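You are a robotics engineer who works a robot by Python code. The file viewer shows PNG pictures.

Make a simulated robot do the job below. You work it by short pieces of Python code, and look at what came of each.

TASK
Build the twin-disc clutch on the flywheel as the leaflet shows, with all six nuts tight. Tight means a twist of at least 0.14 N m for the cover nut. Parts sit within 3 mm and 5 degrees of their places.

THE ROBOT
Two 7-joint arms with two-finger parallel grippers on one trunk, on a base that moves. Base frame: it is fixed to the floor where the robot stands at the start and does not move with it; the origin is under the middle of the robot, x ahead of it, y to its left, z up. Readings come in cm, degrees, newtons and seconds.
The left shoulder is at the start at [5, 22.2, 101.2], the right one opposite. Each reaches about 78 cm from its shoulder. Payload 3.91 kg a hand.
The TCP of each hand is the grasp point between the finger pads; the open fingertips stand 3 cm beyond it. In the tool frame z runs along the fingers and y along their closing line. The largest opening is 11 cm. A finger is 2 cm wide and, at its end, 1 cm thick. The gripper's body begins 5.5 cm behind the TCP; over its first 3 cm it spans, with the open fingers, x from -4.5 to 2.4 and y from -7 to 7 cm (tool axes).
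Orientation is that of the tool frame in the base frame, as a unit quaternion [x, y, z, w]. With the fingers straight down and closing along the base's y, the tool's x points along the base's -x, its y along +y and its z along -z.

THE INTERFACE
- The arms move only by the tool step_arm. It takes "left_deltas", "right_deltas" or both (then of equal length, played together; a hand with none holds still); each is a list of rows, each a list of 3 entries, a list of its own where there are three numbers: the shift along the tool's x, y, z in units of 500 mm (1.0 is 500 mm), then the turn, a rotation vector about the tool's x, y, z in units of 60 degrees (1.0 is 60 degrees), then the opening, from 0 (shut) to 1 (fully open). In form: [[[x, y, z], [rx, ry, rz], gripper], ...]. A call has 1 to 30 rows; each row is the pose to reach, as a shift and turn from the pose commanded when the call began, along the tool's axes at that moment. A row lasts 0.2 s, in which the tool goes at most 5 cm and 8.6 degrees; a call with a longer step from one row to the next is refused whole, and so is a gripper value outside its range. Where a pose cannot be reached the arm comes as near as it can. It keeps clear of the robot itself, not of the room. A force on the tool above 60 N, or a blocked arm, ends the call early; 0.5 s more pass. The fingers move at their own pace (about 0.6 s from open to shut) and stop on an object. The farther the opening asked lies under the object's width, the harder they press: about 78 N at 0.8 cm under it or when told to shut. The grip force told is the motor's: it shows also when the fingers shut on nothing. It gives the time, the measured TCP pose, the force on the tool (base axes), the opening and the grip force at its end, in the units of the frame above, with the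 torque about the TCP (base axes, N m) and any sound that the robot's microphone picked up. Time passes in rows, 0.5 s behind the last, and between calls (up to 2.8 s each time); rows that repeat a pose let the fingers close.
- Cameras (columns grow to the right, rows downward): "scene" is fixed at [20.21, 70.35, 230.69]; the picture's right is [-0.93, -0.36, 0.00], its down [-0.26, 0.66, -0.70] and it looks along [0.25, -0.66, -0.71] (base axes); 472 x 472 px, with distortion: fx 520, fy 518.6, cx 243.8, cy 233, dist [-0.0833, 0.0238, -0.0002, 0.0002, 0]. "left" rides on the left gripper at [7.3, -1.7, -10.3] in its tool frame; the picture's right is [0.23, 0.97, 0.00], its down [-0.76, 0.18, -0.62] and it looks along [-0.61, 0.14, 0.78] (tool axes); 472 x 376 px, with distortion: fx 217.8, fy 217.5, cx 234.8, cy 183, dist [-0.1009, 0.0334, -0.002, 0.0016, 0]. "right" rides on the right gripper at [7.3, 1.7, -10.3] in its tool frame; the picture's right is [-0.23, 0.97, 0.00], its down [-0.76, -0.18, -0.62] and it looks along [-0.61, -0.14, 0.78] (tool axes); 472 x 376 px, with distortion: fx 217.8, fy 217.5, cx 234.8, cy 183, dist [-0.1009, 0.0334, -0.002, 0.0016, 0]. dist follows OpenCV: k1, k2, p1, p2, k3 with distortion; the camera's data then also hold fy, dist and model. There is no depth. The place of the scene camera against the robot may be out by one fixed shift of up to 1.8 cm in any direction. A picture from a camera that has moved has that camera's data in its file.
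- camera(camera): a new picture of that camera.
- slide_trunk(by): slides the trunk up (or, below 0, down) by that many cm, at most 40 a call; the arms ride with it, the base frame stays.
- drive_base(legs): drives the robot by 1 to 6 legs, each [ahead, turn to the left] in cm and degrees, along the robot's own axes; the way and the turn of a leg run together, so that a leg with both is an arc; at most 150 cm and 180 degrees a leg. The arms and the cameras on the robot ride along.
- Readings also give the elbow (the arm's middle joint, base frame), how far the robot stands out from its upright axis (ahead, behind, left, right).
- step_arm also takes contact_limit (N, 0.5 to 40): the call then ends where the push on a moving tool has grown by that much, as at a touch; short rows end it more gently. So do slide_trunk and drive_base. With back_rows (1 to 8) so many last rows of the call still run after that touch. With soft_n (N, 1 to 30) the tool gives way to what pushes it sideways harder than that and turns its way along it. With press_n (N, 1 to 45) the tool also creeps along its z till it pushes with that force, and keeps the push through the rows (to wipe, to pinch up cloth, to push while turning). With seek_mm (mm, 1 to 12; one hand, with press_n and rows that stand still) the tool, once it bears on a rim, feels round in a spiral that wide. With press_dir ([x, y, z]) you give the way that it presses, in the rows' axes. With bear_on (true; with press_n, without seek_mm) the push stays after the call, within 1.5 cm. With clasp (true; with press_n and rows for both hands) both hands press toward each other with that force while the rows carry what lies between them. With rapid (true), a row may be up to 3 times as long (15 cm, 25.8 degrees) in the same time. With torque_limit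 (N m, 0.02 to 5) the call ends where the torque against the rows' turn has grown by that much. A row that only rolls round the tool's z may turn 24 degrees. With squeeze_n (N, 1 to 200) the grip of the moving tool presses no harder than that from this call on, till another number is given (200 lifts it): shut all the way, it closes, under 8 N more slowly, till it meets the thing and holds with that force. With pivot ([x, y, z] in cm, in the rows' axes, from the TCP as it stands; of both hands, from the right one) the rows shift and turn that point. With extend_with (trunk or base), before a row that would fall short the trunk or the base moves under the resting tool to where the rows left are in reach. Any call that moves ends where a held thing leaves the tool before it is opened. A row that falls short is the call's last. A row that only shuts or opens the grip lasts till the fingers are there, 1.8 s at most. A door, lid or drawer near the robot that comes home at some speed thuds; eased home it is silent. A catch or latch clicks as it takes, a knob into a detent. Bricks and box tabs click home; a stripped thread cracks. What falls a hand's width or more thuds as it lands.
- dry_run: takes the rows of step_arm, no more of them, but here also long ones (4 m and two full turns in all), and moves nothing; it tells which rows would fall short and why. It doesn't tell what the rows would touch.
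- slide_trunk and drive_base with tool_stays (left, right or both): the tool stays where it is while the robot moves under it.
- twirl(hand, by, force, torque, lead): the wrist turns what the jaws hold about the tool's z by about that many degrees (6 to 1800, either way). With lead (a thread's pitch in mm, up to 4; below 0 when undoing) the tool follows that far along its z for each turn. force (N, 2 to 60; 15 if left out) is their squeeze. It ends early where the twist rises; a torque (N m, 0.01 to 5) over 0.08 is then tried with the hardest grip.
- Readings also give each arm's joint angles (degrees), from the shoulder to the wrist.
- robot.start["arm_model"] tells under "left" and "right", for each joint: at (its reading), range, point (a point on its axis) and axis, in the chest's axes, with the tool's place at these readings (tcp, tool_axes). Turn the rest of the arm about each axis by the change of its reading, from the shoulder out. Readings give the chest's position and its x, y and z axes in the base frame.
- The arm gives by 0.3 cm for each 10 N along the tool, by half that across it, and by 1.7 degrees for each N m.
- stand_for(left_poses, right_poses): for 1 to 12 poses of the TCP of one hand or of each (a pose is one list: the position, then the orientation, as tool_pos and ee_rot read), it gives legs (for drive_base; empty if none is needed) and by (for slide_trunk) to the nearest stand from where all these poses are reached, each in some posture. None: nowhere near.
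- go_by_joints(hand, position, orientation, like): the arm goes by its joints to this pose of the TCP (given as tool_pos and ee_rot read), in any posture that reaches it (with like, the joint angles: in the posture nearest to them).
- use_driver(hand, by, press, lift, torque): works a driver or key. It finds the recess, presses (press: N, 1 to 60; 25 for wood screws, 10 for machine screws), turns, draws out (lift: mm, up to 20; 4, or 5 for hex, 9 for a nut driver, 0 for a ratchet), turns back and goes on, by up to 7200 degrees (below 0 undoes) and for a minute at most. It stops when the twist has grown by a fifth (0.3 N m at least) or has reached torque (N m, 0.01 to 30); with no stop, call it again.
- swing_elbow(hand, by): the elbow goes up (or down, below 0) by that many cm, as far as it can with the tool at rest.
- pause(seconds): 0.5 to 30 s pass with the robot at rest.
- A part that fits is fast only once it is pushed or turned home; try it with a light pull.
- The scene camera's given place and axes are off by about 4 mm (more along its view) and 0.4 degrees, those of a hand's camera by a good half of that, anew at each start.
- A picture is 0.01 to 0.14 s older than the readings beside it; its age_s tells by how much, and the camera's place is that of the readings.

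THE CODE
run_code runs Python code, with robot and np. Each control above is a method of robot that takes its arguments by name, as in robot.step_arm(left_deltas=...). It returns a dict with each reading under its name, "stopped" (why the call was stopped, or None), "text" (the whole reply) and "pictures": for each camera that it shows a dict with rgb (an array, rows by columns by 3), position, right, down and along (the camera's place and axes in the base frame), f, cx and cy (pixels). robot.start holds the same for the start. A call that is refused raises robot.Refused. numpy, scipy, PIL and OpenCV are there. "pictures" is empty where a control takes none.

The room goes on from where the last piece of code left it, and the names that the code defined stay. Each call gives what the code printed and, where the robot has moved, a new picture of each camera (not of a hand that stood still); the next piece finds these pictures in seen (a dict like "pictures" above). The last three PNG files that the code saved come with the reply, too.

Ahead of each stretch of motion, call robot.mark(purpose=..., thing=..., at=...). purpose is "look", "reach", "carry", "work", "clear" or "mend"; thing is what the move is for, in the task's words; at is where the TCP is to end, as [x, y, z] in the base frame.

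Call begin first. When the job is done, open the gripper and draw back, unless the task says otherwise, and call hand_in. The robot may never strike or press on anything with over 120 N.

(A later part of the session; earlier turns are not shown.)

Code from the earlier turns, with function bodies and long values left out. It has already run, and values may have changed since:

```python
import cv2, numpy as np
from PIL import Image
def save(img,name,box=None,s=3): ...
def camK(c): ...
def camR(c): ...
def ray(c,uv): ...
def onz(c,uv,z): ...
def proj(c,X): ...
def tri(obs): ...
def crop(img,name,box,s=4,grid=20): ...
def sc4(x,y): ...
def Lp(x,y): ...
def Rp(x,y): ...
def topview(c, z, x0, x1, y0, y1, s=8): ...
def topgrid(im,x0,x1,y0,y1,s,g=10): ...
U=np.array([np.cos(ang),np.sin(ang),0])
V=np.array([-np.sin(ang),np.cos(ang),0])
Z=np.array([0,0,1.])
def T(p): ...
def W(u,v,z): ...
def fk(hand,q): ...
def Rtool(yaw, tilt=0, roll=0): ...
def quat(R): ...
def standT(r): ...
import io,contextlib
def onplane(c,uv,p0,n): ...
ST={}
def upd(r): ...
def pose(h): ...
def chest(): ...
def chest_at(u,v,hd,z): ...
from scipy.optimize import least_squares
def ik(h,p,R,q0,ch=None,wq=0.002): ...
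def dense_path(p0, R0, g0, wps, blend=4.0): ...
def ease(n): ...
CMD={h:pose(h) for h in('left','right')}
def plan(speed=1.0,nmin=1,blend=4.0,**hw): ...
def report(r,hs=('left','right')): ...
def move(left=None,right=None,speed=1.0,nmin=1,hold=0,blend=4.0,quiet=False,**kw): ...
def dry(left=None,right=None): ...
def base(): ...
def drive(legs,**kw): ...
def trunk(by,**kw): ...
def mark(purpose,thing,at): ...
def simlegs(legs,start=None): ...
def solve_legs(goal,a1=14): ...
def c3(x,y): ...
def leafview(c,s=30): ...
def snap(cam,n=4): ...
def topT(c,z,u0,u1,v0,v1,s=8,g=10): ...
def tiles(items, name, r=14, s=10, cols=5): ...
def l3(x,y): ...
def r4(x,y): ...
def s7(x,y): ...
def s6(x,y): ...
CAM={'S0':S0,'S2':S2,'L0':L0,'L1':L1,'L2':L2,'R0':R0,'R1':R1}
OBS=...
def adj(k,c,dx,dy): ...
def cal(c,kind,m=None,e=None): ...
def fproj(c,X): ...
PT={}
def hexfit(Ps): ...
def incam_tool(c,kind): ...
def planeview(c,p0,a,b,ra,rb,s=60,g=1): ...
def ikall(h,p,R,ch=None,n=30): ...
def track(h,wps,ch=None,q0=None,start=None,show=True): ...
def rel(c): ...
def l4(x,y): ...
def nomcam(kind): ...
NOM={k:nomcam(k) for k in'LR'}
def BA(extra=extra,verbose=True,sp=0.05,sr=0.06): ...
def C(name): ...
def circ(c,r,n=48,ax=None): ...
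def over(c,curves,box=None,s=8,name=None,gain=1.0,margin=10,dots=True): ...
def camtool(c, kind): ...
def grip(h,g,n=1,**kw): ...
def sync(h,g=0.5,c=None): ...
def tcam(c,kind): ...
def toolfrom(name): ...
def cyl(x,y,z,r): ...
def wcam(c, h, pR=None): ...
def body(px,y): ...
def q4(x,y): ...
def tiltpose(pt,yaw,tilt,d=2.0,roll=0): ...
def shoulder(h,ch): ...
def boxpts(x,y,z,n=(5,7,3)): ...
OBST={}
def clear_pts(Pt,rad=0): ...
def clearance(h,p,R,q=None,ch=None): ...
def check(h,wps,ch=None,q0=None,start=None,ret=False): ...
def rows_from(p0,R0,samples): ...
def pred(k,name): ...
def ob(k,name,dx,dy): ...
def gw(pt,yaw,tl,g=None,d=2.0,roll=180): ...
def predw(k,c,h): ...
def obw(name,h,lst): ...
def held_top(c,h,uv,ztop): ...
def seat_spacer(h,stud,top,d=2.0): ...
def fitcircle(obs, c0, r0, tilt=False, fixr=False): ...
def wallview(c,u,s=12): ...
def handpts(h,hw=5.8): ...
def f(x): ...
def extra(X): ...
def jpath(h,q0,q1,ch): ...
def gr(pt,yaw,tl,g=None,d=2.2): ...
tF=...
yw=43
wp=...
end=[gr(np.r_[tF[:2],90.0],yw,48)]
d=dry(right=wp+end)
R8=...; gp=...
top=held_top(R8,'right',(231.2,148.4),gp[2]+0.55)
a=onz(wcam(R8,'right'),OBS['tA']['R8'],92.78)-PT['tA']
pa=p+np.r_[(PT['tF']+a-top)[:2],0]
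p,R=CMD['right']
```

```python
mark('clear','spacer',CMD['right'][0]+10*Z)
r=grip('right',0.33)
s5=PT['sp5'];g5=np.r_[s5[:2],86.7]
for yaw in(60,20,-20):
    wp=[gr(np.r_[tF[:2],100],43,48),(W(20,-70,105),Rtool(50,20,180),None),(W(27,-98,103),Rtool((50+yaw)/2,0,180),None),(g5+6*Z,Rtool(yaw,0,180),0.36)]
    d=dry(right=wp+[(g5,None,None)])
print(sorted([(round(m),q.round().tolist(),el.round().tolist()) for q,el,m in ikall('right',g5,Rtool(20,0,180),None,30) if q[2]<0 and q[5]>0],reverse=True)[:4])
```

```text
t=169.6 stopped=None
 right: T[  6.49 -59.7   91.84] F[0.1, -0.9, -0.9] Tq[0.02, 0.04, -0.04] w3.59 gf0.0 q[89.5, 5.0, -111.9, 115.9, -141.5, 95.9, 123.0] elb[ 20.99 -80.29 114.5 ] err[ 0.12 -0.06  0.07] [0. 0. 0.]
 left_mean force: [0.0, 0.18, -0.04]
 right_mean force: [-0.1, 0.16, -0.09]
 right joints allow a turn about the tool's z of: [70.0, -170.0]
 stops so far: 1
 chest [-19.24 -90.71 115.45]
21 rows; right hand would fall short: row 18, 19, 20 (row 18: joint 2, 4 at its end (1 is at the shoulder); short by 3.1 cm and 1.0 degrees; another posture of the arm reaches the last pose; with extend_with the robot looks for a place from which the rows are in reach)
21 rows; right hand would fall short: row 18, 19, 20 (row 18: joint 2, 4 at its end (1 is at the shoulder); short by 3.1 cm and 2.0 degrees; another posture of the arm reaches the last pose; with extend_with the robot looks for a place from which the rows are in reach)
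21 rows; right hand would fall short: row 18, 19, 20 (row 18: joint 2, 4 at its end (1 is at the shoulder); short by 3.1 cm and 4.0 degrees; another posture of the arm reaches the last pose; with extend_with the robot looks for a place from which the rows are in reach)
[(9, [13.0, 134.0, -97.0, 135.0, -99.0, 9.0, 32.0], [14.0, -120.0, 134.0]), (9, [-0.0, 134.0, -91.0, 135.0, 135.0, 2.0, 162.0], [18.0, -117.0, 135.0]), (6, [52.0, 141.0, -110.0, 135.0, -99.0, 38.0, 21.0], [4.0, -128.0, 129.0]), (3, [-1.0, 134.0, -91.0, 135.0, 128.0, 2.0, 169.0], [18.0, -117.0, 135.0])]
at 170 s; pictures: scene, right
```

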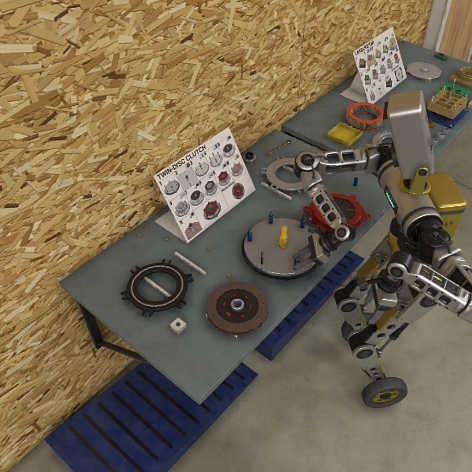

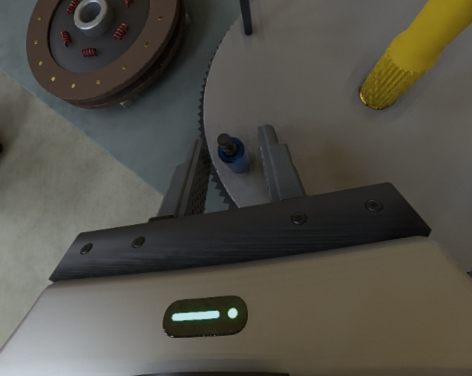

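```python
wp=[gr(np.r_[tF[:2],100],43,48),(W(20,-68,106),Rtool(45,22,180),None),(W(38,-88,106),Rtool(35,0,180),0.36)]
d=dry(right=wp)
b0=(T(ST['chest position'])[:2],base()[1])
def f(x): return simlegs([[-9,30],[x[0],25],[x[1],x[2]]],b0)[-1]-np.array([-18.5,-73,-5])
s=least_squares(f,[15,10,-110]);x=s.x;legs=[[-9,30],[x[0],25],[x[1],x[2]]];print(legs,s.fun)
print(simlegs(legs,b0)[::5])
mark('reach','spacer',g5)
if 'every row' in d['text']:
    r=move(right=wp)
    R9=CAM['R9']=snap('right');sync('right',0.6,R9)
    r=drive(legs)
    R10=CAM['R10']=snap('right');L30=CAM['L30']=snap('left')
```

```text
14 rows; every row is in reach
[[-9, 30], [np.float64(20.07139292396204), 25], [np.float64(8.844288397666325), np.float64(-108.0916299779884)]] [-0.  0.  0.]
[[-19.54 -91.05  49.59]
 [-20.88 -92.85  57.09]
 [-21.98 -94.82  64.59]
 [-22.81 -96.91  72.09]
 [-23.07 -97.66  79.34]
 [-22.42 -92.69  85.59]
 [-22.3  -87.68  91.84]
 [-22.74 -82.68  98.09]
 [-23.56 -78.3   97.69]
 [-23.33 -76.12  70.66]
 [-22.15 -74.28  43.64]
 [-20.25 -73.18  16.62]]
t=173.0 stopped=None
 right: T[ 37.96 -88.32 105.9 ] F[-0.5, -0.2, -0.1] Tq[-0.03, 0.06, 0.03] w3.87 gf0.0 q[101.6, 76.3, -85.6, 99.8, -84.3, 104.9, 37.7] elb[  27.85 -114.    117.56] err[-0.14 -0.29 -0.1 ] [ 0.08  0.24 -0.1 ]
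 right joints allow a turn about the tool's z of: [130.0, -210.0]
 stops so far: 1
 chest [-19.06 -90.62 115.4 ]
t=180.4 stopped=None
 left: T[ 11.54 -39.72 107.06] F[0.0, -1.0, -0.3] Tq[0.02, -0.02, 0.02] w6.57 gf0.0 q[80.6, 102.6, -55.5, 137.2, -75.5, 94.8, 28.0] elb[-14.   -21.97 117.61] err[0. 0. 0.] [0. 0. 0.]
 right: T[  18.25 -117.08  105.99] F[-1.1, 0.6, -0.3] Tq[0.01, -0.02, 0.02] w3.87 gf0.2 q[101.5, 76.2, -85.4, 99.8, -84.3, 104.9, 37.7] elb[  -8.57 -124.62  117.43] err[0. 0. 0.] [0. 0. 0.]
 stops so far: 1
 chest [-18.37 -73.26 115.38]
base (array([-18.16, -73.26]), np.float64(-4.908370022011617))
at 180 s; pictures: scene, right, left
```

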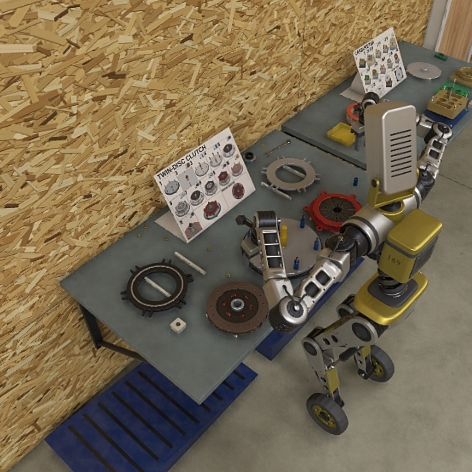

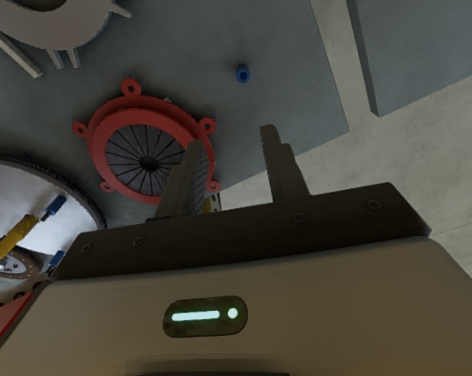

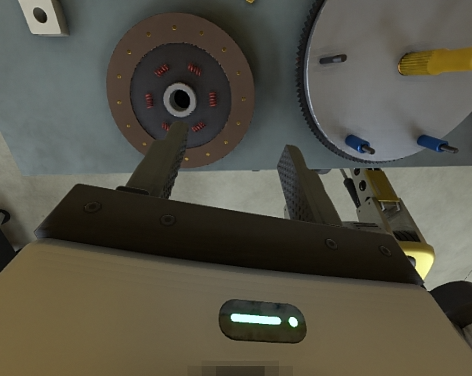

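```python
sync('right',0.5,R10)
x,y=predw('sp5',R10,'right')
sub=R10['rgb'][int(y)-14:int(y)+14,int(x)-14:int(x)+14]
tiles([('sp5',R10,(x,y))],'b.png',r=12,s=11,cols=1)
s5=PT['sp5'];g5=np.r_[s5[:2],86.7];R5_=Rtool(-10,0,180)
tA=PT['tA']
wp1=[(g5+7*Z,R5_,0.36),(g5,R5_,None)]
wp2=[(g5+7*Z,None,None),(W(24,-98,102),Rtool(5,0,180),None),(W(25,-62,104),Rtool(35,0,180),None),(np.r_[tA[:2],100.5],Rtool(45,0,180),None)]
end=[(np.r_[tA[:2],91.6],None,None)]
check('right',wp1+wp2+end);d=dry(right=wp1+wp2+end)
if 'every row' in d['text']:
    r=move(right=wp1,speed=0.85)
    R11=snap('right');sync('right',0.5,R11)
    over(wcam(R11,'right'),[circ(s5,0.85),circ(s5,0.48),circ(s5-3.9*Z,0.85)],name='a.png',s=12,margin=25,gain=1.6)
```

```text
end q [  81.  -23.  -90.   64. -100.   84.   38.] elb [ 12. -84. 111.] err 2.79 margin 0 {'tool': 4.2, 'tA': 4.3, 'tB': 7.0, 'cover': 7.3}
26 rows; right hand would fall short: row 22, 23, 24, 25, 26 (row 22: joint 2 at its end (1 is at the shoulder); short by 0.9 cm and 1.0 degrees; no clear posture reaches the last pose from here; it does with the tool turned by [14.0, -5.0, 0.0] degrees about the base axes; with extend_with the robot looks for a place from which the rows are in reach)
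at 180 s; pictures: scene, b.png
```

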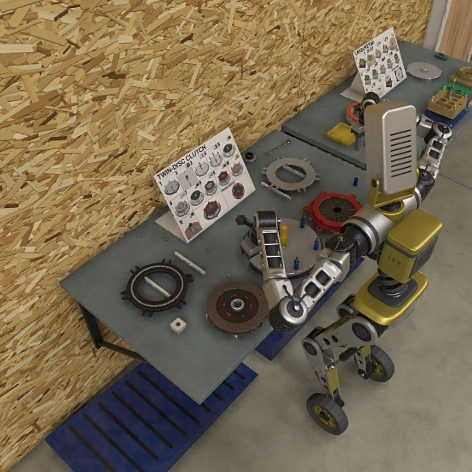

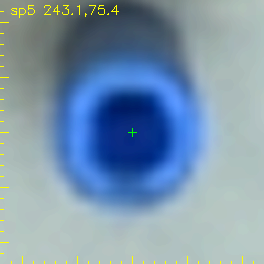

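```python
g5=s5-0.9*Z
wp1=[gw(g5+7*Z,-10,25,0.36),gw(g5,-10,25)]
wp2=[gw(g5+7*Z,-10,25),gw(W(27,-98,100),10,25),gw(W(28,-64,103),40,25),gw(np.r_[tA[:2],100],52,25)]
end=[gw(np.r_[tA[:2],89.8],52,25)]
check('right',wp1+wp2+end);d=dry(right=wp1+wp2+end)
hub=W(13.67,-32.89,86.5)
wl=[(np.r_[hub[:2],96],Rtool(0,0,180),0.62)]
check('left',wl);d2=dry(left=wl)
mark('reach','spacer',wp1[-1][0])
if 'every row' in d['text'] and 'every row' in d2['text']:
    sync('left',0.5,L30)
    r=move(right=wp1,left=wl,speed=0.85)
    R11=snap('right');sync('right',0.5,R11);L31=CAM['L31']=snap('left');sync('left',0.6,L31)
    over(wcam(R11,'right'),[circ(s5,0.85),circ(s5,0.48),circ(s5-3.9*Z,0.85)],name='a.png',s=12,margin=25,gain=1.6)
```

```text
end q [  87.  -16. -100.   83. -111.   63.   49.] elb [ 14. -88. 114.] err 0.00 margin 7 {'tool': 1.3, 'tF': 4.0, 'tA': 4.4, 'cover': 4.8}
27 rows; every row is in reach
 end q [ 68. 101. -72. 123. -88.  85.  27.] elb [-13. -22. 117.] err 0.00 margin 9 {'discs': 14.9, 'tA': 15.6, 'fly': 18.2, 'table': 19.6}
5 rows; every row is in reach
t=182.5 stopped=None
 left: T[ 13.49 -32.95  95.93] F[0.2, -0.3, 0.2] Tq[0.0, -0.03, 0.02] w6.77 gf0.2 q[66.1, 101.2, -70.2, 123.3, -88.0, 84.5, 27.1] elb[-12.61 -21.8  117.68] err[-0.19 -0.   -0.07] [-0.09  0.13 -0.06]
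 right: T[  17.64 -118.24   86.7 ] F[0.7, -0.1, -0.6] Tq[0.0, -0.03, -0.01] w3.87 gf0.0 q[76.8, 90.2, -100.3, 115.4, -118.0, 48.9, 42.2] elb[ -15.59 -125.4   114.75] err[0.1  0.1  0.05] [ 0.06  0.18 -0.24]
 left joints allow a turn about the tool's z of: [200.0, -140.0]
 right joints allow a turn about the tool's z of: [130.0, -210.0]
 stops so far: 1
 chest [-18.36 -73.25 115.38]
at 182 s; pictures: scene, right, left, a.png
```

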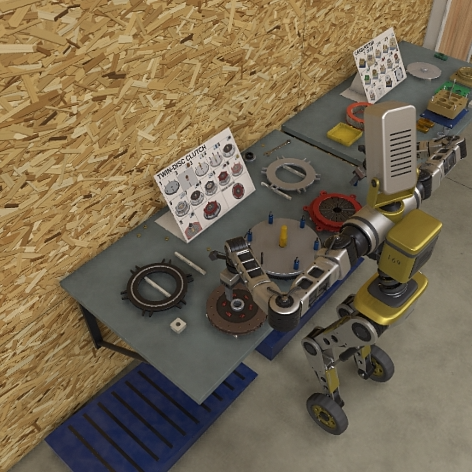

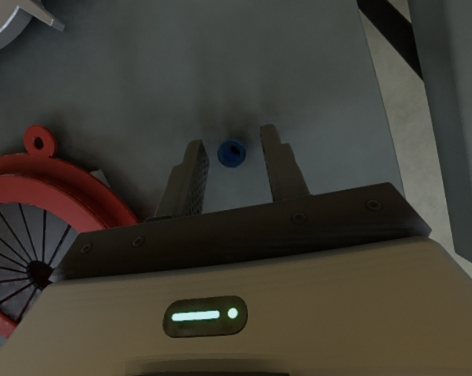

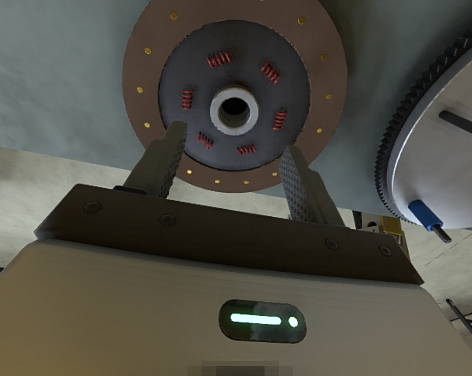

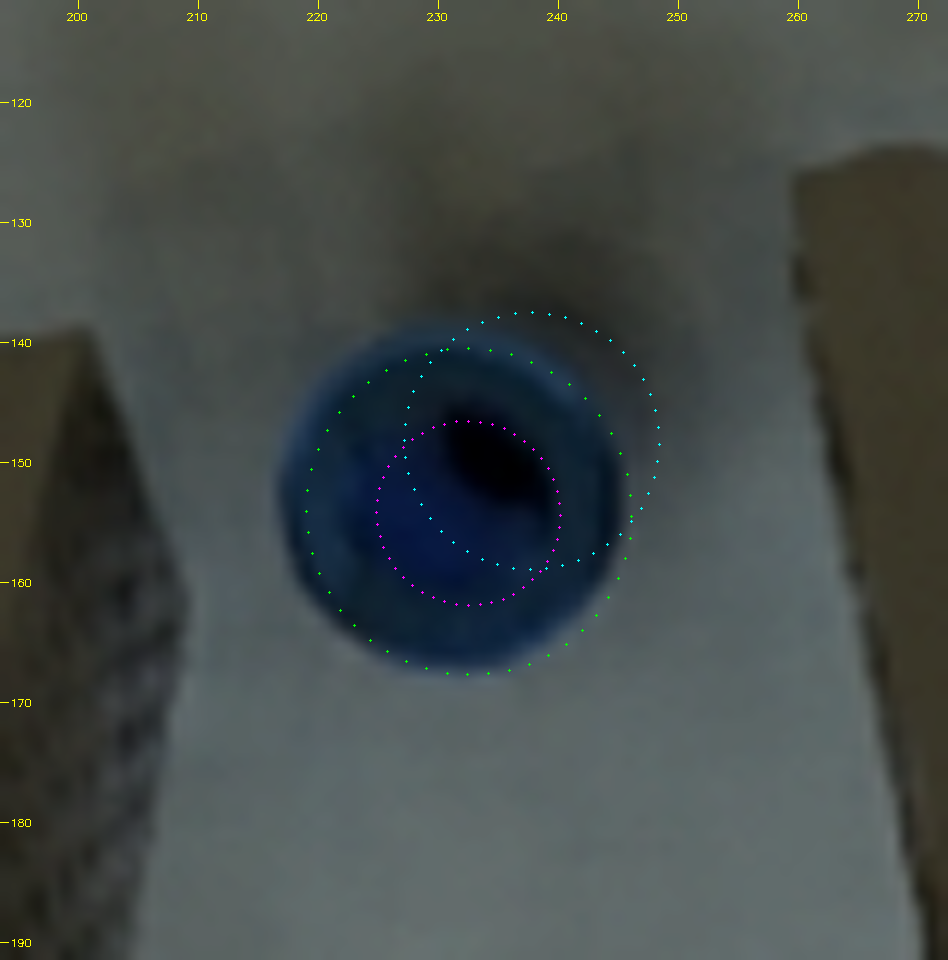

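```python
r=grip('right',0,squeeze_n=30)
del OBST['sp5']
yw=36
wp2=[gw(g5+7*Z,-10,25),gw(W(27,-98,100),10,25),gw(W(28,-64,103),30,25),gw(np.r_[tA[:2],100],yw,25)]
end=[gw(np.r_[tA[:2],89.8],yw,25)]
check('right',wp2+end);d=dry(right=wp2+end)
mark('carry','spacer',end[0][0])
if 'every row' in d['text']:
    r=move(right=wp2)
    R12=CAM['R12']=snap('right');sync('right',0.6,R12)
    p,R=CMD['right'];gp=p+2*R[:,2];s=gp+0.85*Z
    over(wcam(R12,'right'),[circ(s,0.85),circ(s,0.48),circ(tA,0.4,24),circ(s-3.9*Z,0.85)],s=12,box=(205,125,260,180),gain=1.5,name='a.png')
    tiles([(k,R12,predw(k,R12,'right')) for k in('tB','tC','n1','n2','tF')],'b.png',r=12,s=11,cols=5)
```

```text
t=184.0 stopped=None
 right: T[  17.64 -118.24   86.68] F[0.2, -0.2, -0.3] Tq[-0.03, -0.03, -0.01] w1.66 gf27.2 q[76.7, 90.2, -100.4, 115.6, -118.9, 48.8, 42.7] elb[ -15.64 -125.3   114.44] err[0.03 0.07 0.09] [-0.25 -0.19  0.02]
 left_mean force: [-0.16, -0.21, -0.12]
 right_mean force: [0.0, -0.04, 0.03]
 right joints allow a turn about the tool's z of: [130.0, -210.0]
 stops so far: 1
 chest [-18.35 -73.25 115.38]
 end q [  86.  -20. -100.   82. -116.   70.   67.] elb [ 13. -86. 113.] err 0.00 margin 3 {'tool': 2.8, 'tA': 4.4, 'tF': 4.8, 'cover': 6.1}
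22 rows; every row is in reach
t=188.6 stopped=None
 right: T[ 17.77 -52.86 101.85] F[-0.2, -1.3, -0.4] Tq[-0.01, -0.02, 0.02] w1.66 gf27.7 q[97.4, -18.4, -89.1, 83.8, -105.5, 77.6, 64.3] elb[ 12.91 -86.73 119.  ] err[-0.12  0.03  0.04] [ 0.21 -0.34  0.05]
 right joints allow a turn about the tool's z of: [120.0, -230.0]
 stops so far: 1
 chest [-18.36 -73.23 115.41]
at 189 s; pictures: scene, right, a.png, b.png
```

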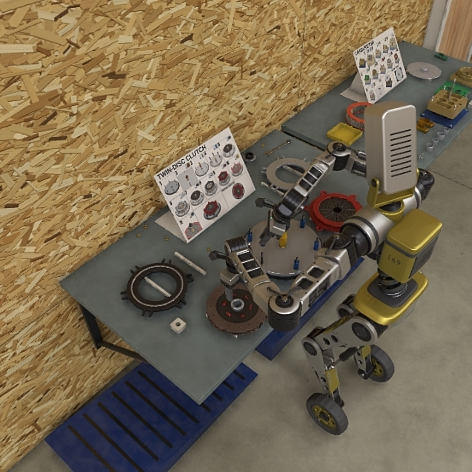

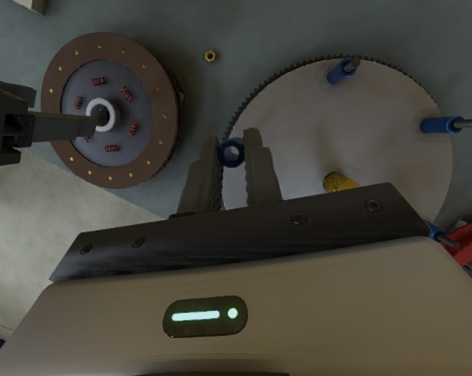

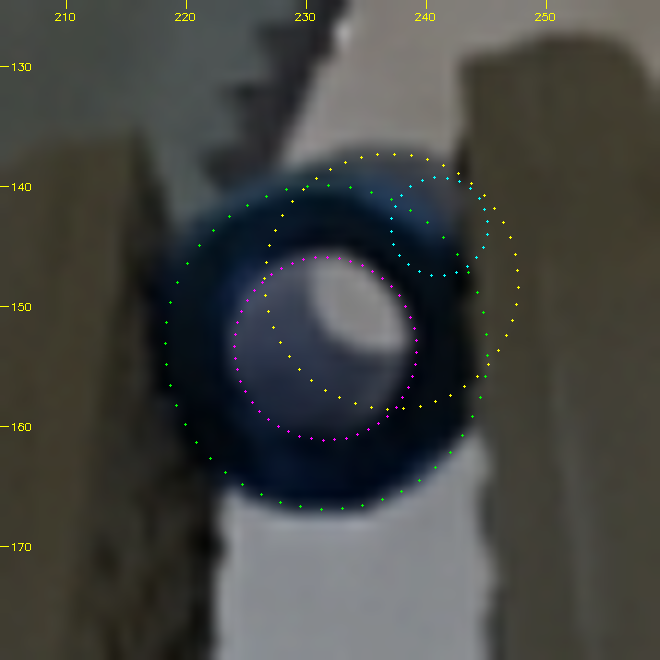

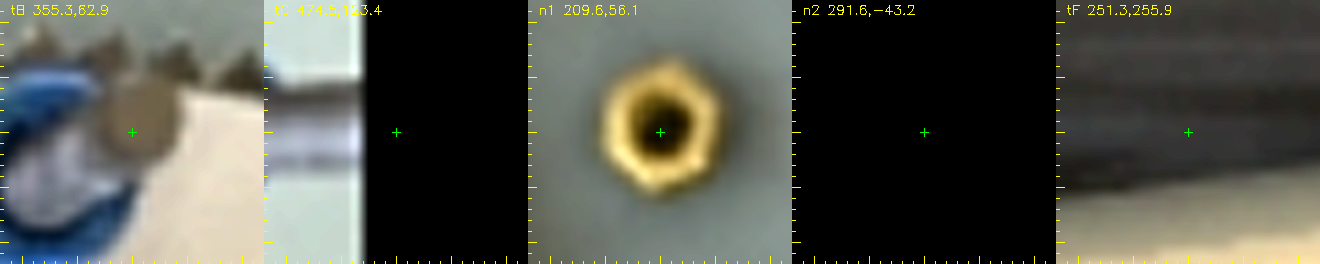

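```python
obw('R12','right',[('tB',0.7,-1.1),('n1',0,-0.7)])
a=onz(wcam(R12,'right'),OBS['tB']['R12'],92.78)-PT['tB'];a2=onz(wcam(R12,'right'),OBS['n1']['R12'],PT['n1'][2])-PT['n1'];print(a,a2)
top=held_top(R12,'right',(231.0,153.2),gp[2]+0.85)
z=seat_spacer('right',PT['tA']+(a+a2)/2,top)
```

```text
[ 0.09 -0.03  0.03] [0.09 0.01 0.  ]
t=193.1 stopped=stopped in row 14 (right hand): the force on the tool changed by as much as was asked; the commanded pose now lies on the row's line, as far along as the tool got
 right: T[ 17.87 -53.    91.6 ] F[-0.9, 3.4, 1.4] Tq[0.06, 0.0, 0.01] w1.66 gf27.1 q[87.5, -19.3, -100.6, 82.0, -114.2, 69.0, 67.4] elb[ 13.06 -86.18 113.8 ] err[0. 0. 0.] [0. 0. 0.]
 right joints allow a turn about the tool's z of: [120.0, -240.0]
 stops so far: 1
 stopped in row 14 (right hand): the force on the tool changed by as much as was asked; the commanded pose now lies on the row's line, as far along as the tool got
 chest [-18.39 -73.2  115.4 ]
grasp point z 89.78590878032627
at 193 s; pictures: scene, right
```

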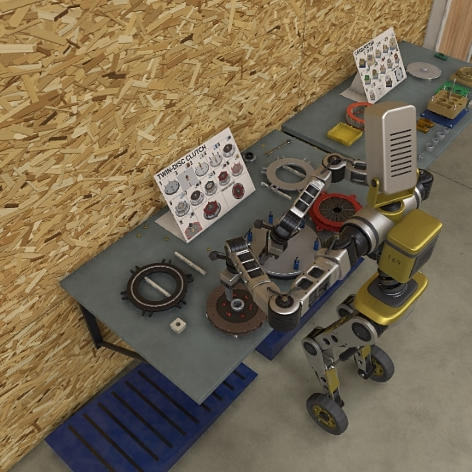

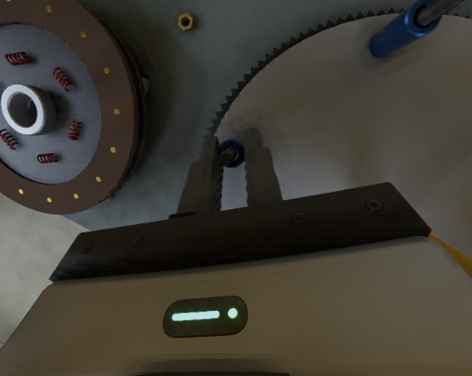

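```python
R13=CAM['R13']=snap('right')
def edgefit(views,c0,r0,sign=0,tilt=False,search=2.5,n=90,it=3,mask=None,fixz=False,chan=None,verbose=True):
    # refine a horizontal circle by image edges; views: list of (cam, (a0,a1) or None)
    x=np.r_[c0,r0,0,0].astype(float)
    for k in range(it):
        obs=[]
        for c,rng_ in views:
            g=cv2.GaussianBlur(c['rgb'].astype(np.float32),(0,0),0.6)
            th=np.radians(np.linspace(*(rng_ if rng_ else (0,360)),n,endpoint=False))
            dirs=np.outer(np.cos(th),U)+np.outer(np.sin(th),V);dirs=dirs-np.outer(np.cos(th)*x[4]+np.sin(th)*x[5],Z)
            cen=W(*x[:3]);p0=fproj(c,cen+x[3]*dirs);p1=fproj(c,cen+(x[3]+0.05)*dirs)
            tg=np.gradient(p0,axis=0);nr=np.c_[tg[:,1],-tg[:,0]];nr/=np.linalg.norm(nr,axis=1)[:,None];nr*=np.sign(((p1-p0)*nr).sum(1))[:,None]
            s=np.arange(-search,search+0.01,0.1)*(1 if k==0 else 0.6)
            Pq=(p0[:,None,:]+s[None,:,None]*nr[:,None,:]).astype(np.float32)
            v=cv2.remap(g,Pq[...,0],Pq[...,1],cv2.INTER_CUBIC);v=cv2.GaussianBlur(v,(0,0),sigmaX=3,sigmaY=0.01)
            dv=np.gradient(v,axis=1);gm=np.linalg.norm(dv,axis=2) if sign==0 else sign*(dv.mean(2) if chan is None else dv@np.array(chan,np.float32))
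            j=gm.argmax(1);pk=gm.max(1);ok=(j>2)&(j<len(s)-3)&(pk>0.35*np.median(pk))&(p0[:,0]>3)&(p0[:,0]<c['rgb'].shape[1]-4)&(p0[:,1]>3)
            if c['rgb'].shape[0]==376: ok&=~occl(c,p0)
            if ok.sum(): obs.append((c,Pq[np.arange(len(j)),j][ok]))
        with contextlib.redirect_stdout(io.StringIO()) if (k<it-1 or not verbose) else contextlib.nullcontext():
            x=fitcircle2(obs,x,tilt,fixz)
    return x
def fitcircle2(obs,x0,tilt,fixz):
    rays=[(np.array(c['position']),np.atleast_2d(ray(c,np.array(l,float)))) for c,l in obs]
    def f(x):
        c=W(*x[:3]);n=Z+x[4]*U+x[5]*V;n=n/np.linalg.norm(n);r=[]
        for o,d in rays:
            t=((c-o)@n)/(d@n);X=o+d*t[:,None];r.append((np.linalg.norm(X-c,axis=1)-x[3])*25/t)
        return np.r_[np.concatenate(r),(1e-3 if tilt else 1e3)*x[4:],(1e2 if fixz else 1e-3)*(x[2]-x0[2])]
    s=least_squares(f,x0,loss='cauchy',f_scale=0.05)
    print('c',s.x[:3],'r %.2f'%s.x[3],'lean',np.degrees(s.x[4:]),'med %.3f'%np.median(np.abs(s.fun)),[len(l) for _,l in obs]);return s.x
def occl(c,uv):
    # gripper body, and fingers if the opening is known
    left=c.get('kind','L')=='L';x=uv[:,0] if left else 470-uv[:,0]
    m=(uv[:,1]>180+(x-78)*0.16)&(x>25)
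    if 'w' in c:
        t=cal(NOM[c['kind']],c['kind']);im=np.zeros((376,472),np.uint8)
        for s in(-1,1):
            B=np.vstack([boxpts((-1.1,1.1),(s*c['w']/2,s*(c['w']/2+1.1)),(0,3.1),(2,2,2)),boxpts((-1.2,1.2),(s*c['w']/2,s*(c['w']/2+2)),(-4,0.5),(2,2,2))])
            cv2.fillConvexPoly(im,cv2.convexHull(fproj(t,B).round().astype(np.int32)),1)
        im=cv2.dilate(im,np.ones((5,5),np.uint8));q=np.clip(uv.round().astype(int),0,[471,375]);m|=im[q[:,1],q[:,0]]>0
    return m
def CV(name,w=None):
    c=C(name);c['kind']=name[0]
    if w is not None: c['w']=w
    return c
vw=[(CV('L31',6.8),None),(CV('L30',6.6),None),(CV('R13',1.7),None),(CV('L1',11),None)]
xo=edgefit(vw,(13.67,-32.89,86.5),2.15,sign=-1)
xl=edgefit(vw+[(CV('R8',1.7),None),(CV('L3',8.8),None)],(13.67,-32.89,85.6),7.3,sign=1,chan=[1,0,-1],tilt=True,search=4)
hc=W(*xo[:3]);lc=W(*xl[:3])
a=over(C('L31'),[circ(hc,xo[3]),circ(hc,1.4),circ(hc-1.0*Z,xo[3])],s=10,box=(200,72,270,145),gain=1.3)
b=over(C('R13'),[circ(hc,xo[3]),circ(hc,1.4),circ(hc-1.0*Z,xo[3])],s=10,box=(0,75,70,148),gain=1.3)
Image.fromarray(np.hstack([a,b])).save('a.png')
```

```text
c [ 13.65 -32.92  86.59] r 2.25 lean [-0.  0.] med 0.034 [90, 83, 72, 65]
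c [ 13.61 -32.91  85.42] r 7.33 lean [-0.1  0.9] med 0.042 [76, 74, 59, 51, 90, 12]
at 193 s; pictures: a.png
```

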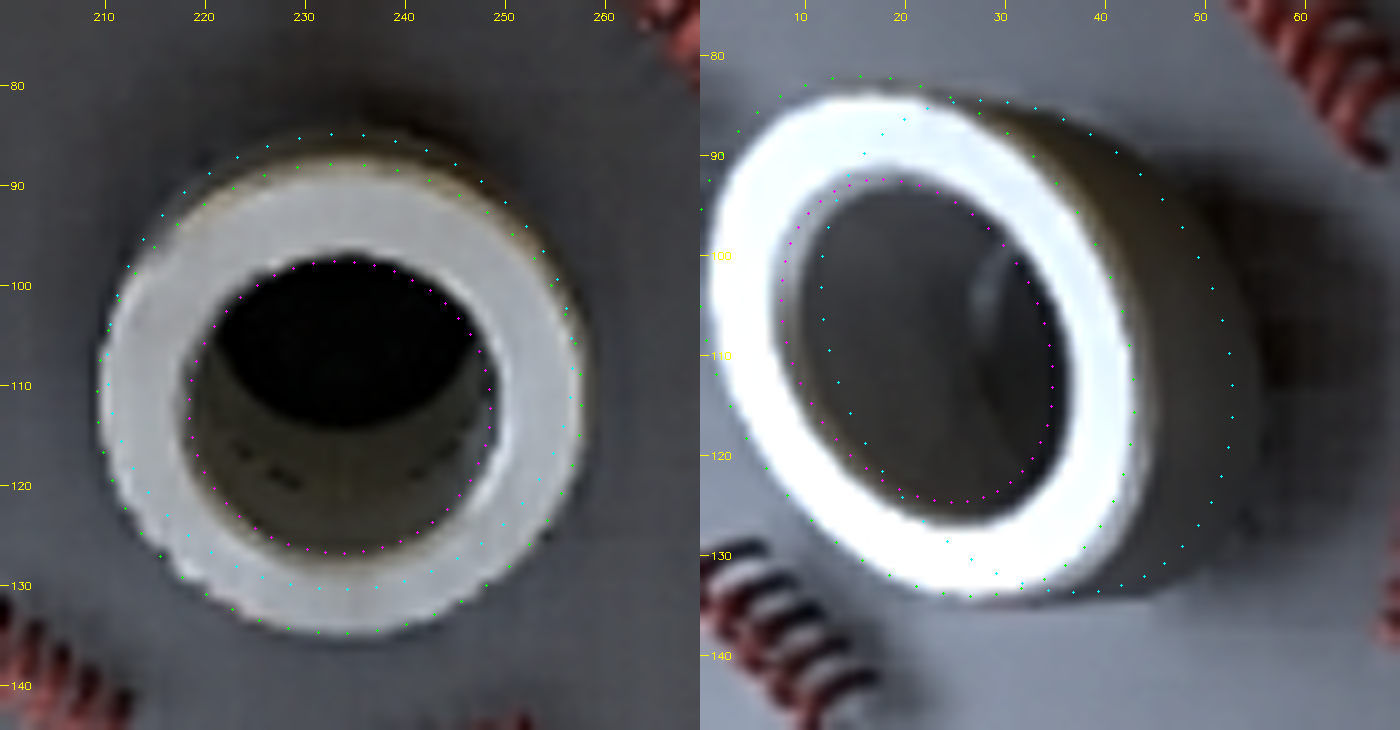

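```python
vi=[(CV('R3',11),None),(CV('R4',11),None),(CV('R5',11),None),(CV('R9',3.9),None)]
c0=T(onz(C('R3'),(192,123),84.0));print(c0)
def p8(x,y): return (95+x/8-0.44,65+y/8-0.44)
ring=[p8(*p) for p in[(760,185),(600,228),(500,345),(484,450),(510,560),(620,685),(720,735),(900,738),(1000,680),(1078,500),(1050,380),(960,262),(860,202)]]
x0=fitcircle2([(C('R3'),ring)],np.r_[c0,10.7,0,0],False,True)
xo_i=edgefit(vi,x0[:3],x0[3],sign=-1,chan=[1,0,-0.3],tilt=True,search=3)
xi_i=edgefit(vi,xo_i[:3],6.7,sign=1,chan=[1,0,-0.3],tilt=True,search=3)
ci=W(*xo_i[:3])
Image.fromarray(topT(C('R9'),xo_i[2],24,60,-122,-86,25,5)).save('a.png')
Image.fromarray(np.hstack([topT(C(n),xo_i[2],24,60,-122,-86,19,5) for n in('R4','R5')])).save('b.png')
crop(np.clip(R10['rgb']*2.0,0,255).astype(np.uint8),'c.png',(0,0,150,90),9,10)
```

```text
[  42.68 -104.91   84.  ]
c [  43.63 -104.44   84.  ] r 11.03 lean [-0. -0.] med 0.016 [13]
c [  43.63 -104.42   83.85] r 11.00 lean [-0.53  0.2 ] med 0.022 [79, 79, 50, 60]
c [  43.65 -104.44   83.81] r 6.94 lean [1.34 0.52] med 0.020 [88, 88, 67, 90]
at 193 s; pictures: a.png, b.png, c.png
```

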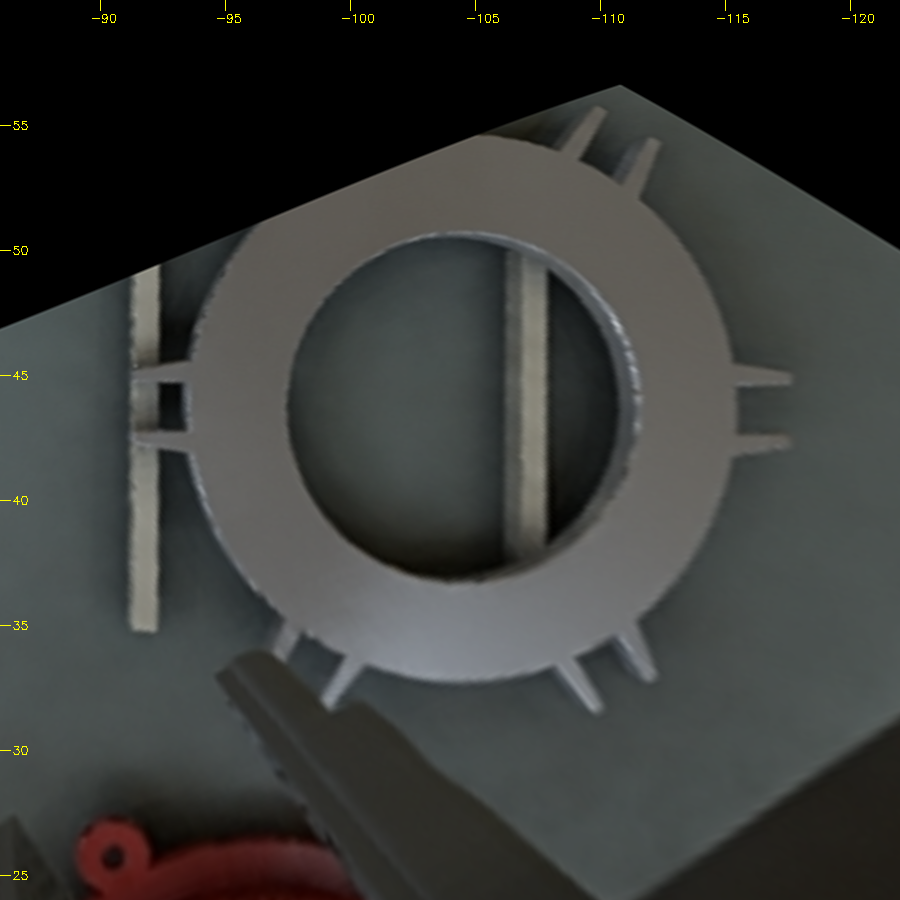

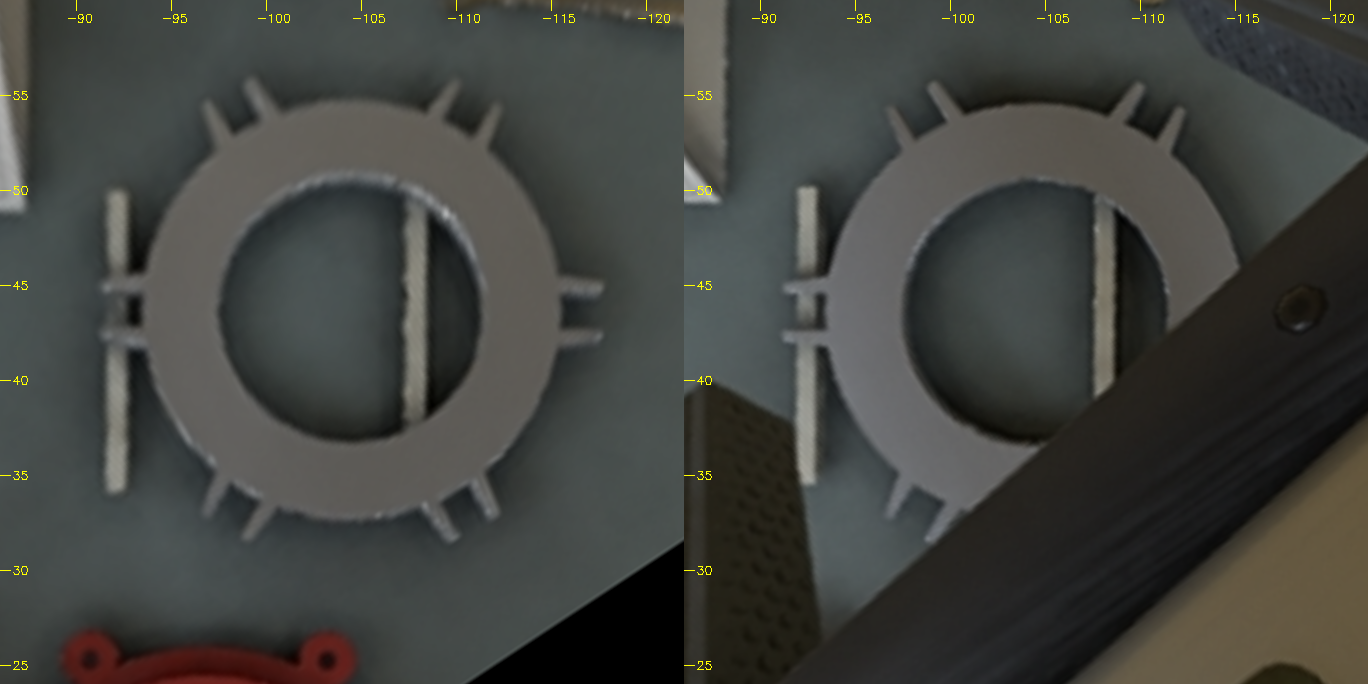

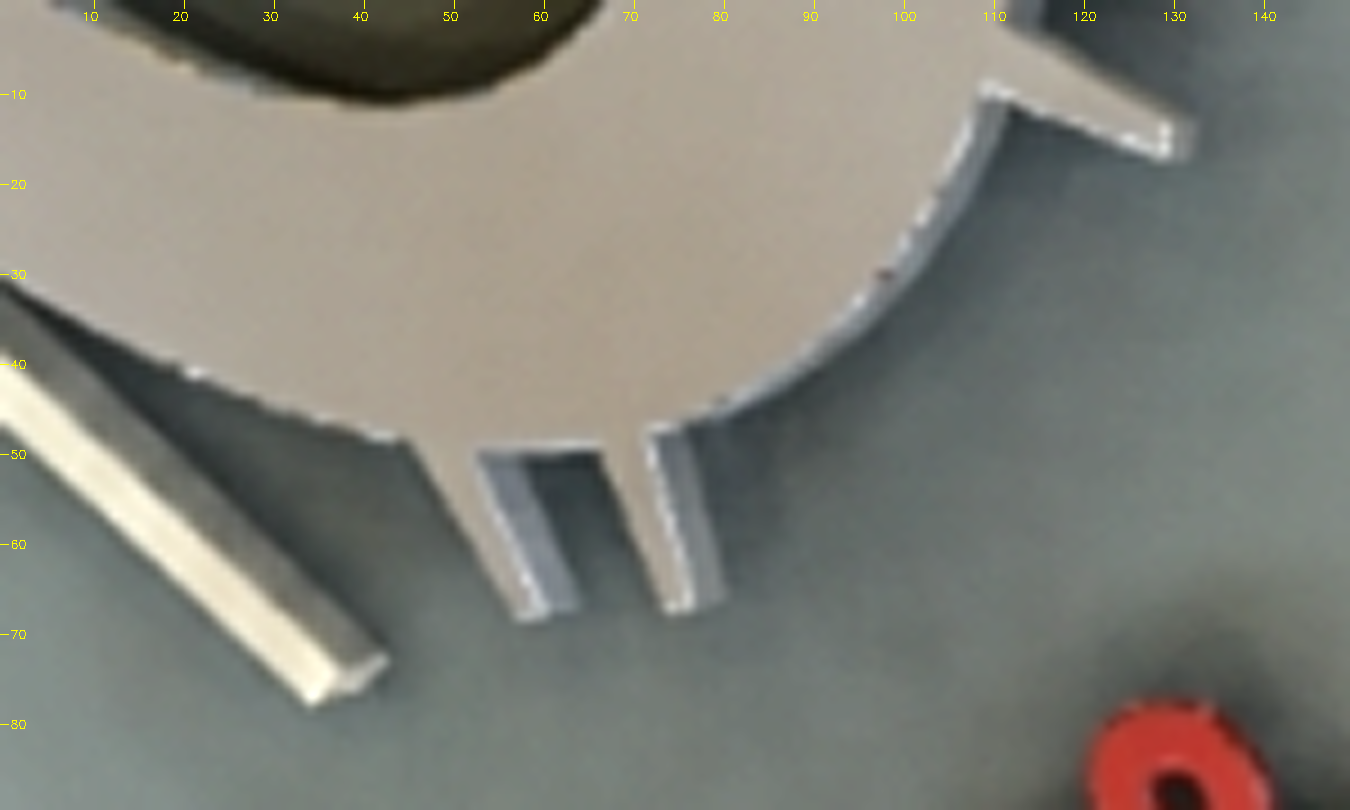

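```python
mark('clear','spacer',CMD['right'][0]+10*Z)
r=grip('right',0.33)
ci=W(43.64,-104.43,83.85);gi=ci-8.98*U
wr=[gw(np.r_[tA[:2],100],36,25),(W(28,-68,104),Rtool(50,14,180),0.45),(W(33,-98,101),Rtool(80,0,180),0.55),(np.r_[gi[:2],95],Rtool(90,0,180),0.56)]
hcw=onz(wcam(L31,'left'),(233.6,112.1),86.6);print(T(hcw))
wl=[(np.r_[hcw[:2],92.5],Rtool(0,0,180),0.53),(np.r_[hcw[:2],88.8],None,0.53)]
check('right',wr);d=dry(right=wr,left=wl)
mark('reach','clutch disc',wl[-1][0])
if 'every row' in d['text']:
    r=move(right=wr,left=wl)
    L32=snap('left');sync('left',0.5,L32);R14=CAM['R14']=snap('right');sync('right',0.6,R14)
    over(wcam(L32,'left'),[circ(hcw,2.3),circ(hcw,1.42)],s=8,name='a.png',margin=30,gain=1.3)
```

```text
t=193.7 stopped=None
 right: T[ 17.95 -53.06  91.6 ] F[0.5, 0.6, 0.2] Tq[0.01, 0.0, -0.04] w3.66 gf0.0 q[87.5, -19.2, -100.6, 82.1, -114.2, 69.0, 67.4] elb[ 13.06 -86.18 113.8 ] err[ 0.06 -0.08  0.  ] [-0.13  0.09 -0.02]
 left_mean force: [-0.2, -0.01, -0.45]
 right_mean force: [-0.61, 1.48, 0.5]
 right joints allow a turn about the tool's z of: [120.0, -240.0]
 stops so far: 1
 chest [-18.37 -73.23 115.41]
[ 13.65 -32.82  86.6 ]
 end q [ 88.  39. -90.  69. -91.  89. -65.] elb [   8. -115.  115.] err 0.00 margin 4 {'tool': 3.2, 'tF': 6.4, 'tA': 7.0, 'fly': 10.6}
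17 rows; every row is in reach
t=197.8 stopped=None
 left: T[ 13.64 -32.81  88.69] F[-0.2, -0.4, -0.1] Tq[0.01, 0.0, 0.04] w5.81 gf0.0 q[59.6, 98.2, -78.7, 120.9, -95.9, 71.8, 28.3] elb[-11.36 -21.24 117.17] err[-0.    0.02 -0.11] [-0.08  0.24 -0.06]
 right: T[  34.58 -104.36   95.18] F[0.4, 0.3, 0.4] Tq[-0.01, 0.0, 0.01] w6.31 gf0.1 q[88.0, 39.6, -89.0, 69.3, -91.5, 89.2, -64.6] elb[   7.79 -114.98  114.72] err[-0.05  0.09  0.18] [-0.23  0.12 -0.27]
 left joints allow a turn about the tool's z of: [200.0, -140.0]
 right joints allow a turn about the tool's z of: [230.0, -100.0]
 stops so far: 1
 chest [-18.36 -73.23 115.41]
at 198 s; pictures: scene, right, left, a.png
```

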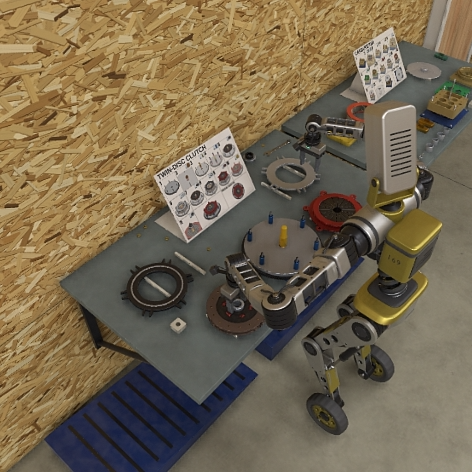

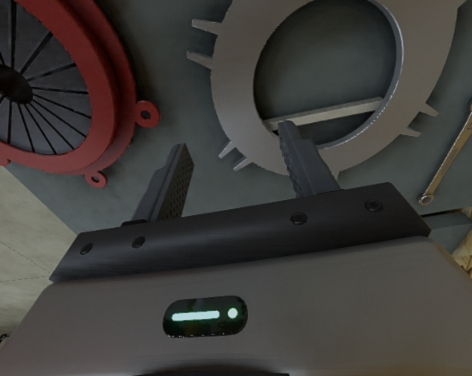

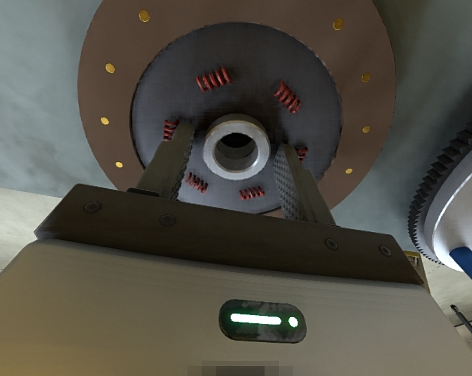

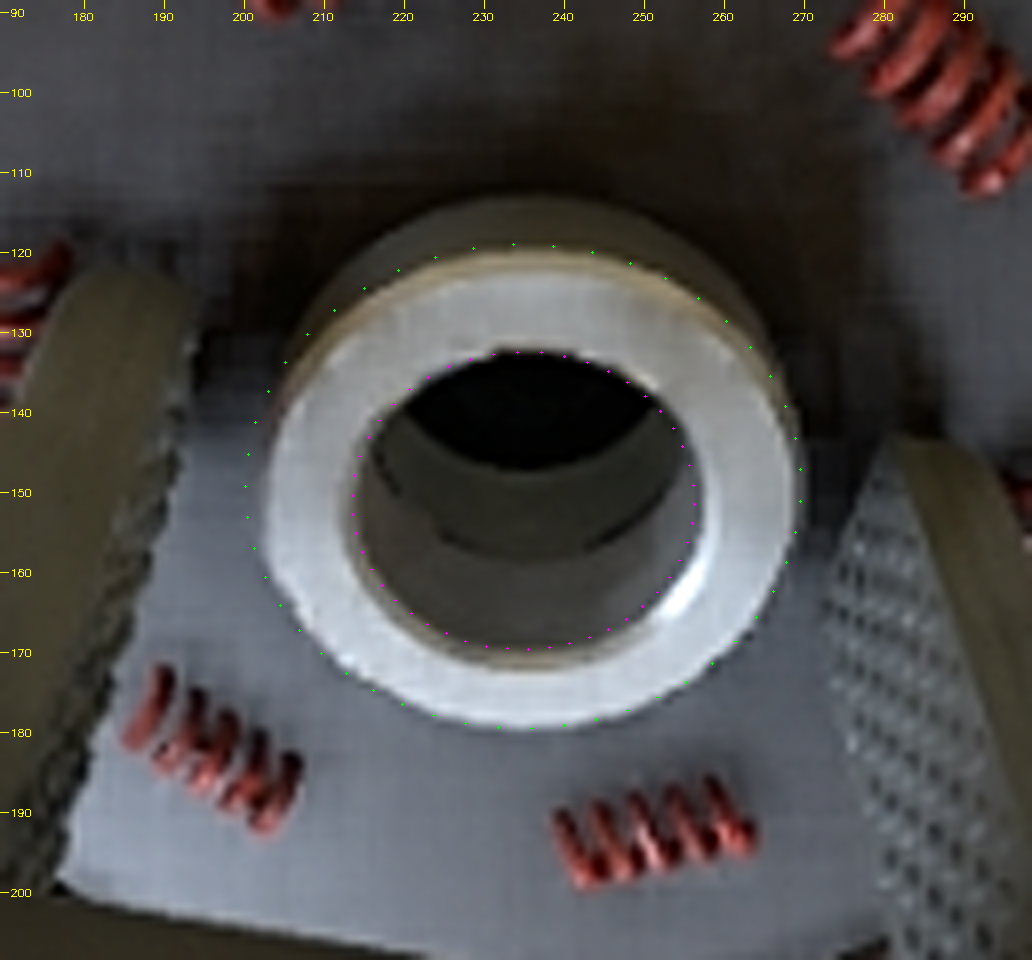

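```python
r=grip('left',0,squeeze_n=70)
bo=PT['bore']
mark('carry','clutch disc',np.r_[bo[:2],90.9])
p,_=CMD['left']
wp=[(p+6*Z,None,None),(W(14.5,-37,101),None,None),(W(17.5,-52,103),Rtool(-15,0,180),None),(np.r_[bo[:2],103],Rtool(-25,0,180),None)]
check('left',wp+[(np.r_[bo[:2],91],None,None)]);d=dry(left=wp+[(np.r_[bo[:2],91],None,None)])
if 'every row' in d['text']:
    r=move(left=wp,speed=0.7,hold=2)
    L33=CAM['L33']=snap('left');sync('left',0.6,L33)
    p,R=CMD['left'];hh=p+2.15*R[:,2]
    over(wcam(L33,'left'),[circ(hh,2.3),circ(hh,1.42),circ(np.r_[bo[:2],96.1],1.05)],s=9,name='a.png',margin=15,gain=1.3)
```

```text
t=199.0 stopped=None
 left: T[ 13.63 -32.84  88.69] F[-0.6, -0.1, 0.0] Tq[0.03, -0.06, 0.0] w4.4 gf72.1 q[59.6, 98.2, -78.7, 120.9, -95.9, 71.8, 28.3] elb[-11.36 -21.24 117.17] err[-0.05  0.   -0.08] [-0.14  0.11 -0.01]
 left_mean force: [-0.14, -0.22, -0.01]
 right_mean force: [-0.13, 0.05, -0.14]
 left joints allow a turn about the tool's z of: [200.0, -140.0]
 stops so far: 1
 chest [-18.36 -73.23 115.41]
 end q [  70.   37.  -78.  118. -105.   97.   58.] elb [ 13. -37. 107.] err 0.00 margin 7 {'tool': 0.3, 'tE': 5.7, 'tA': 6.0, 'tD': 6.5}
14 rows; every row is in reach
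t=202.7 stopped=None
 left: T[ 18.51 -65.04 102.8 ] F[0.0, -0.2, -9.8] Tq[0.0, -0.01, 0.0] w4.4 gf71.3 q[89.6, 36.7, -76.6, 117.9, -84.2, 101.8, 61.1] elb[ 14.73 -37.05 116.18] err[-0.02 -0.08 -0.2 ] [-0.04 -0.11 -0.1 ]
 left_mean force: [0.44, -0.42, -9.94]
 right_mean force: [0.33, -0.23, 0.32]
 left joints allow a turn about the tool's z of: [230.0, -110.0]
 stops so far: 1
 chest [-18.07 -73.15 115.57]
at 203 s; pictures: scene, left, a.png
```

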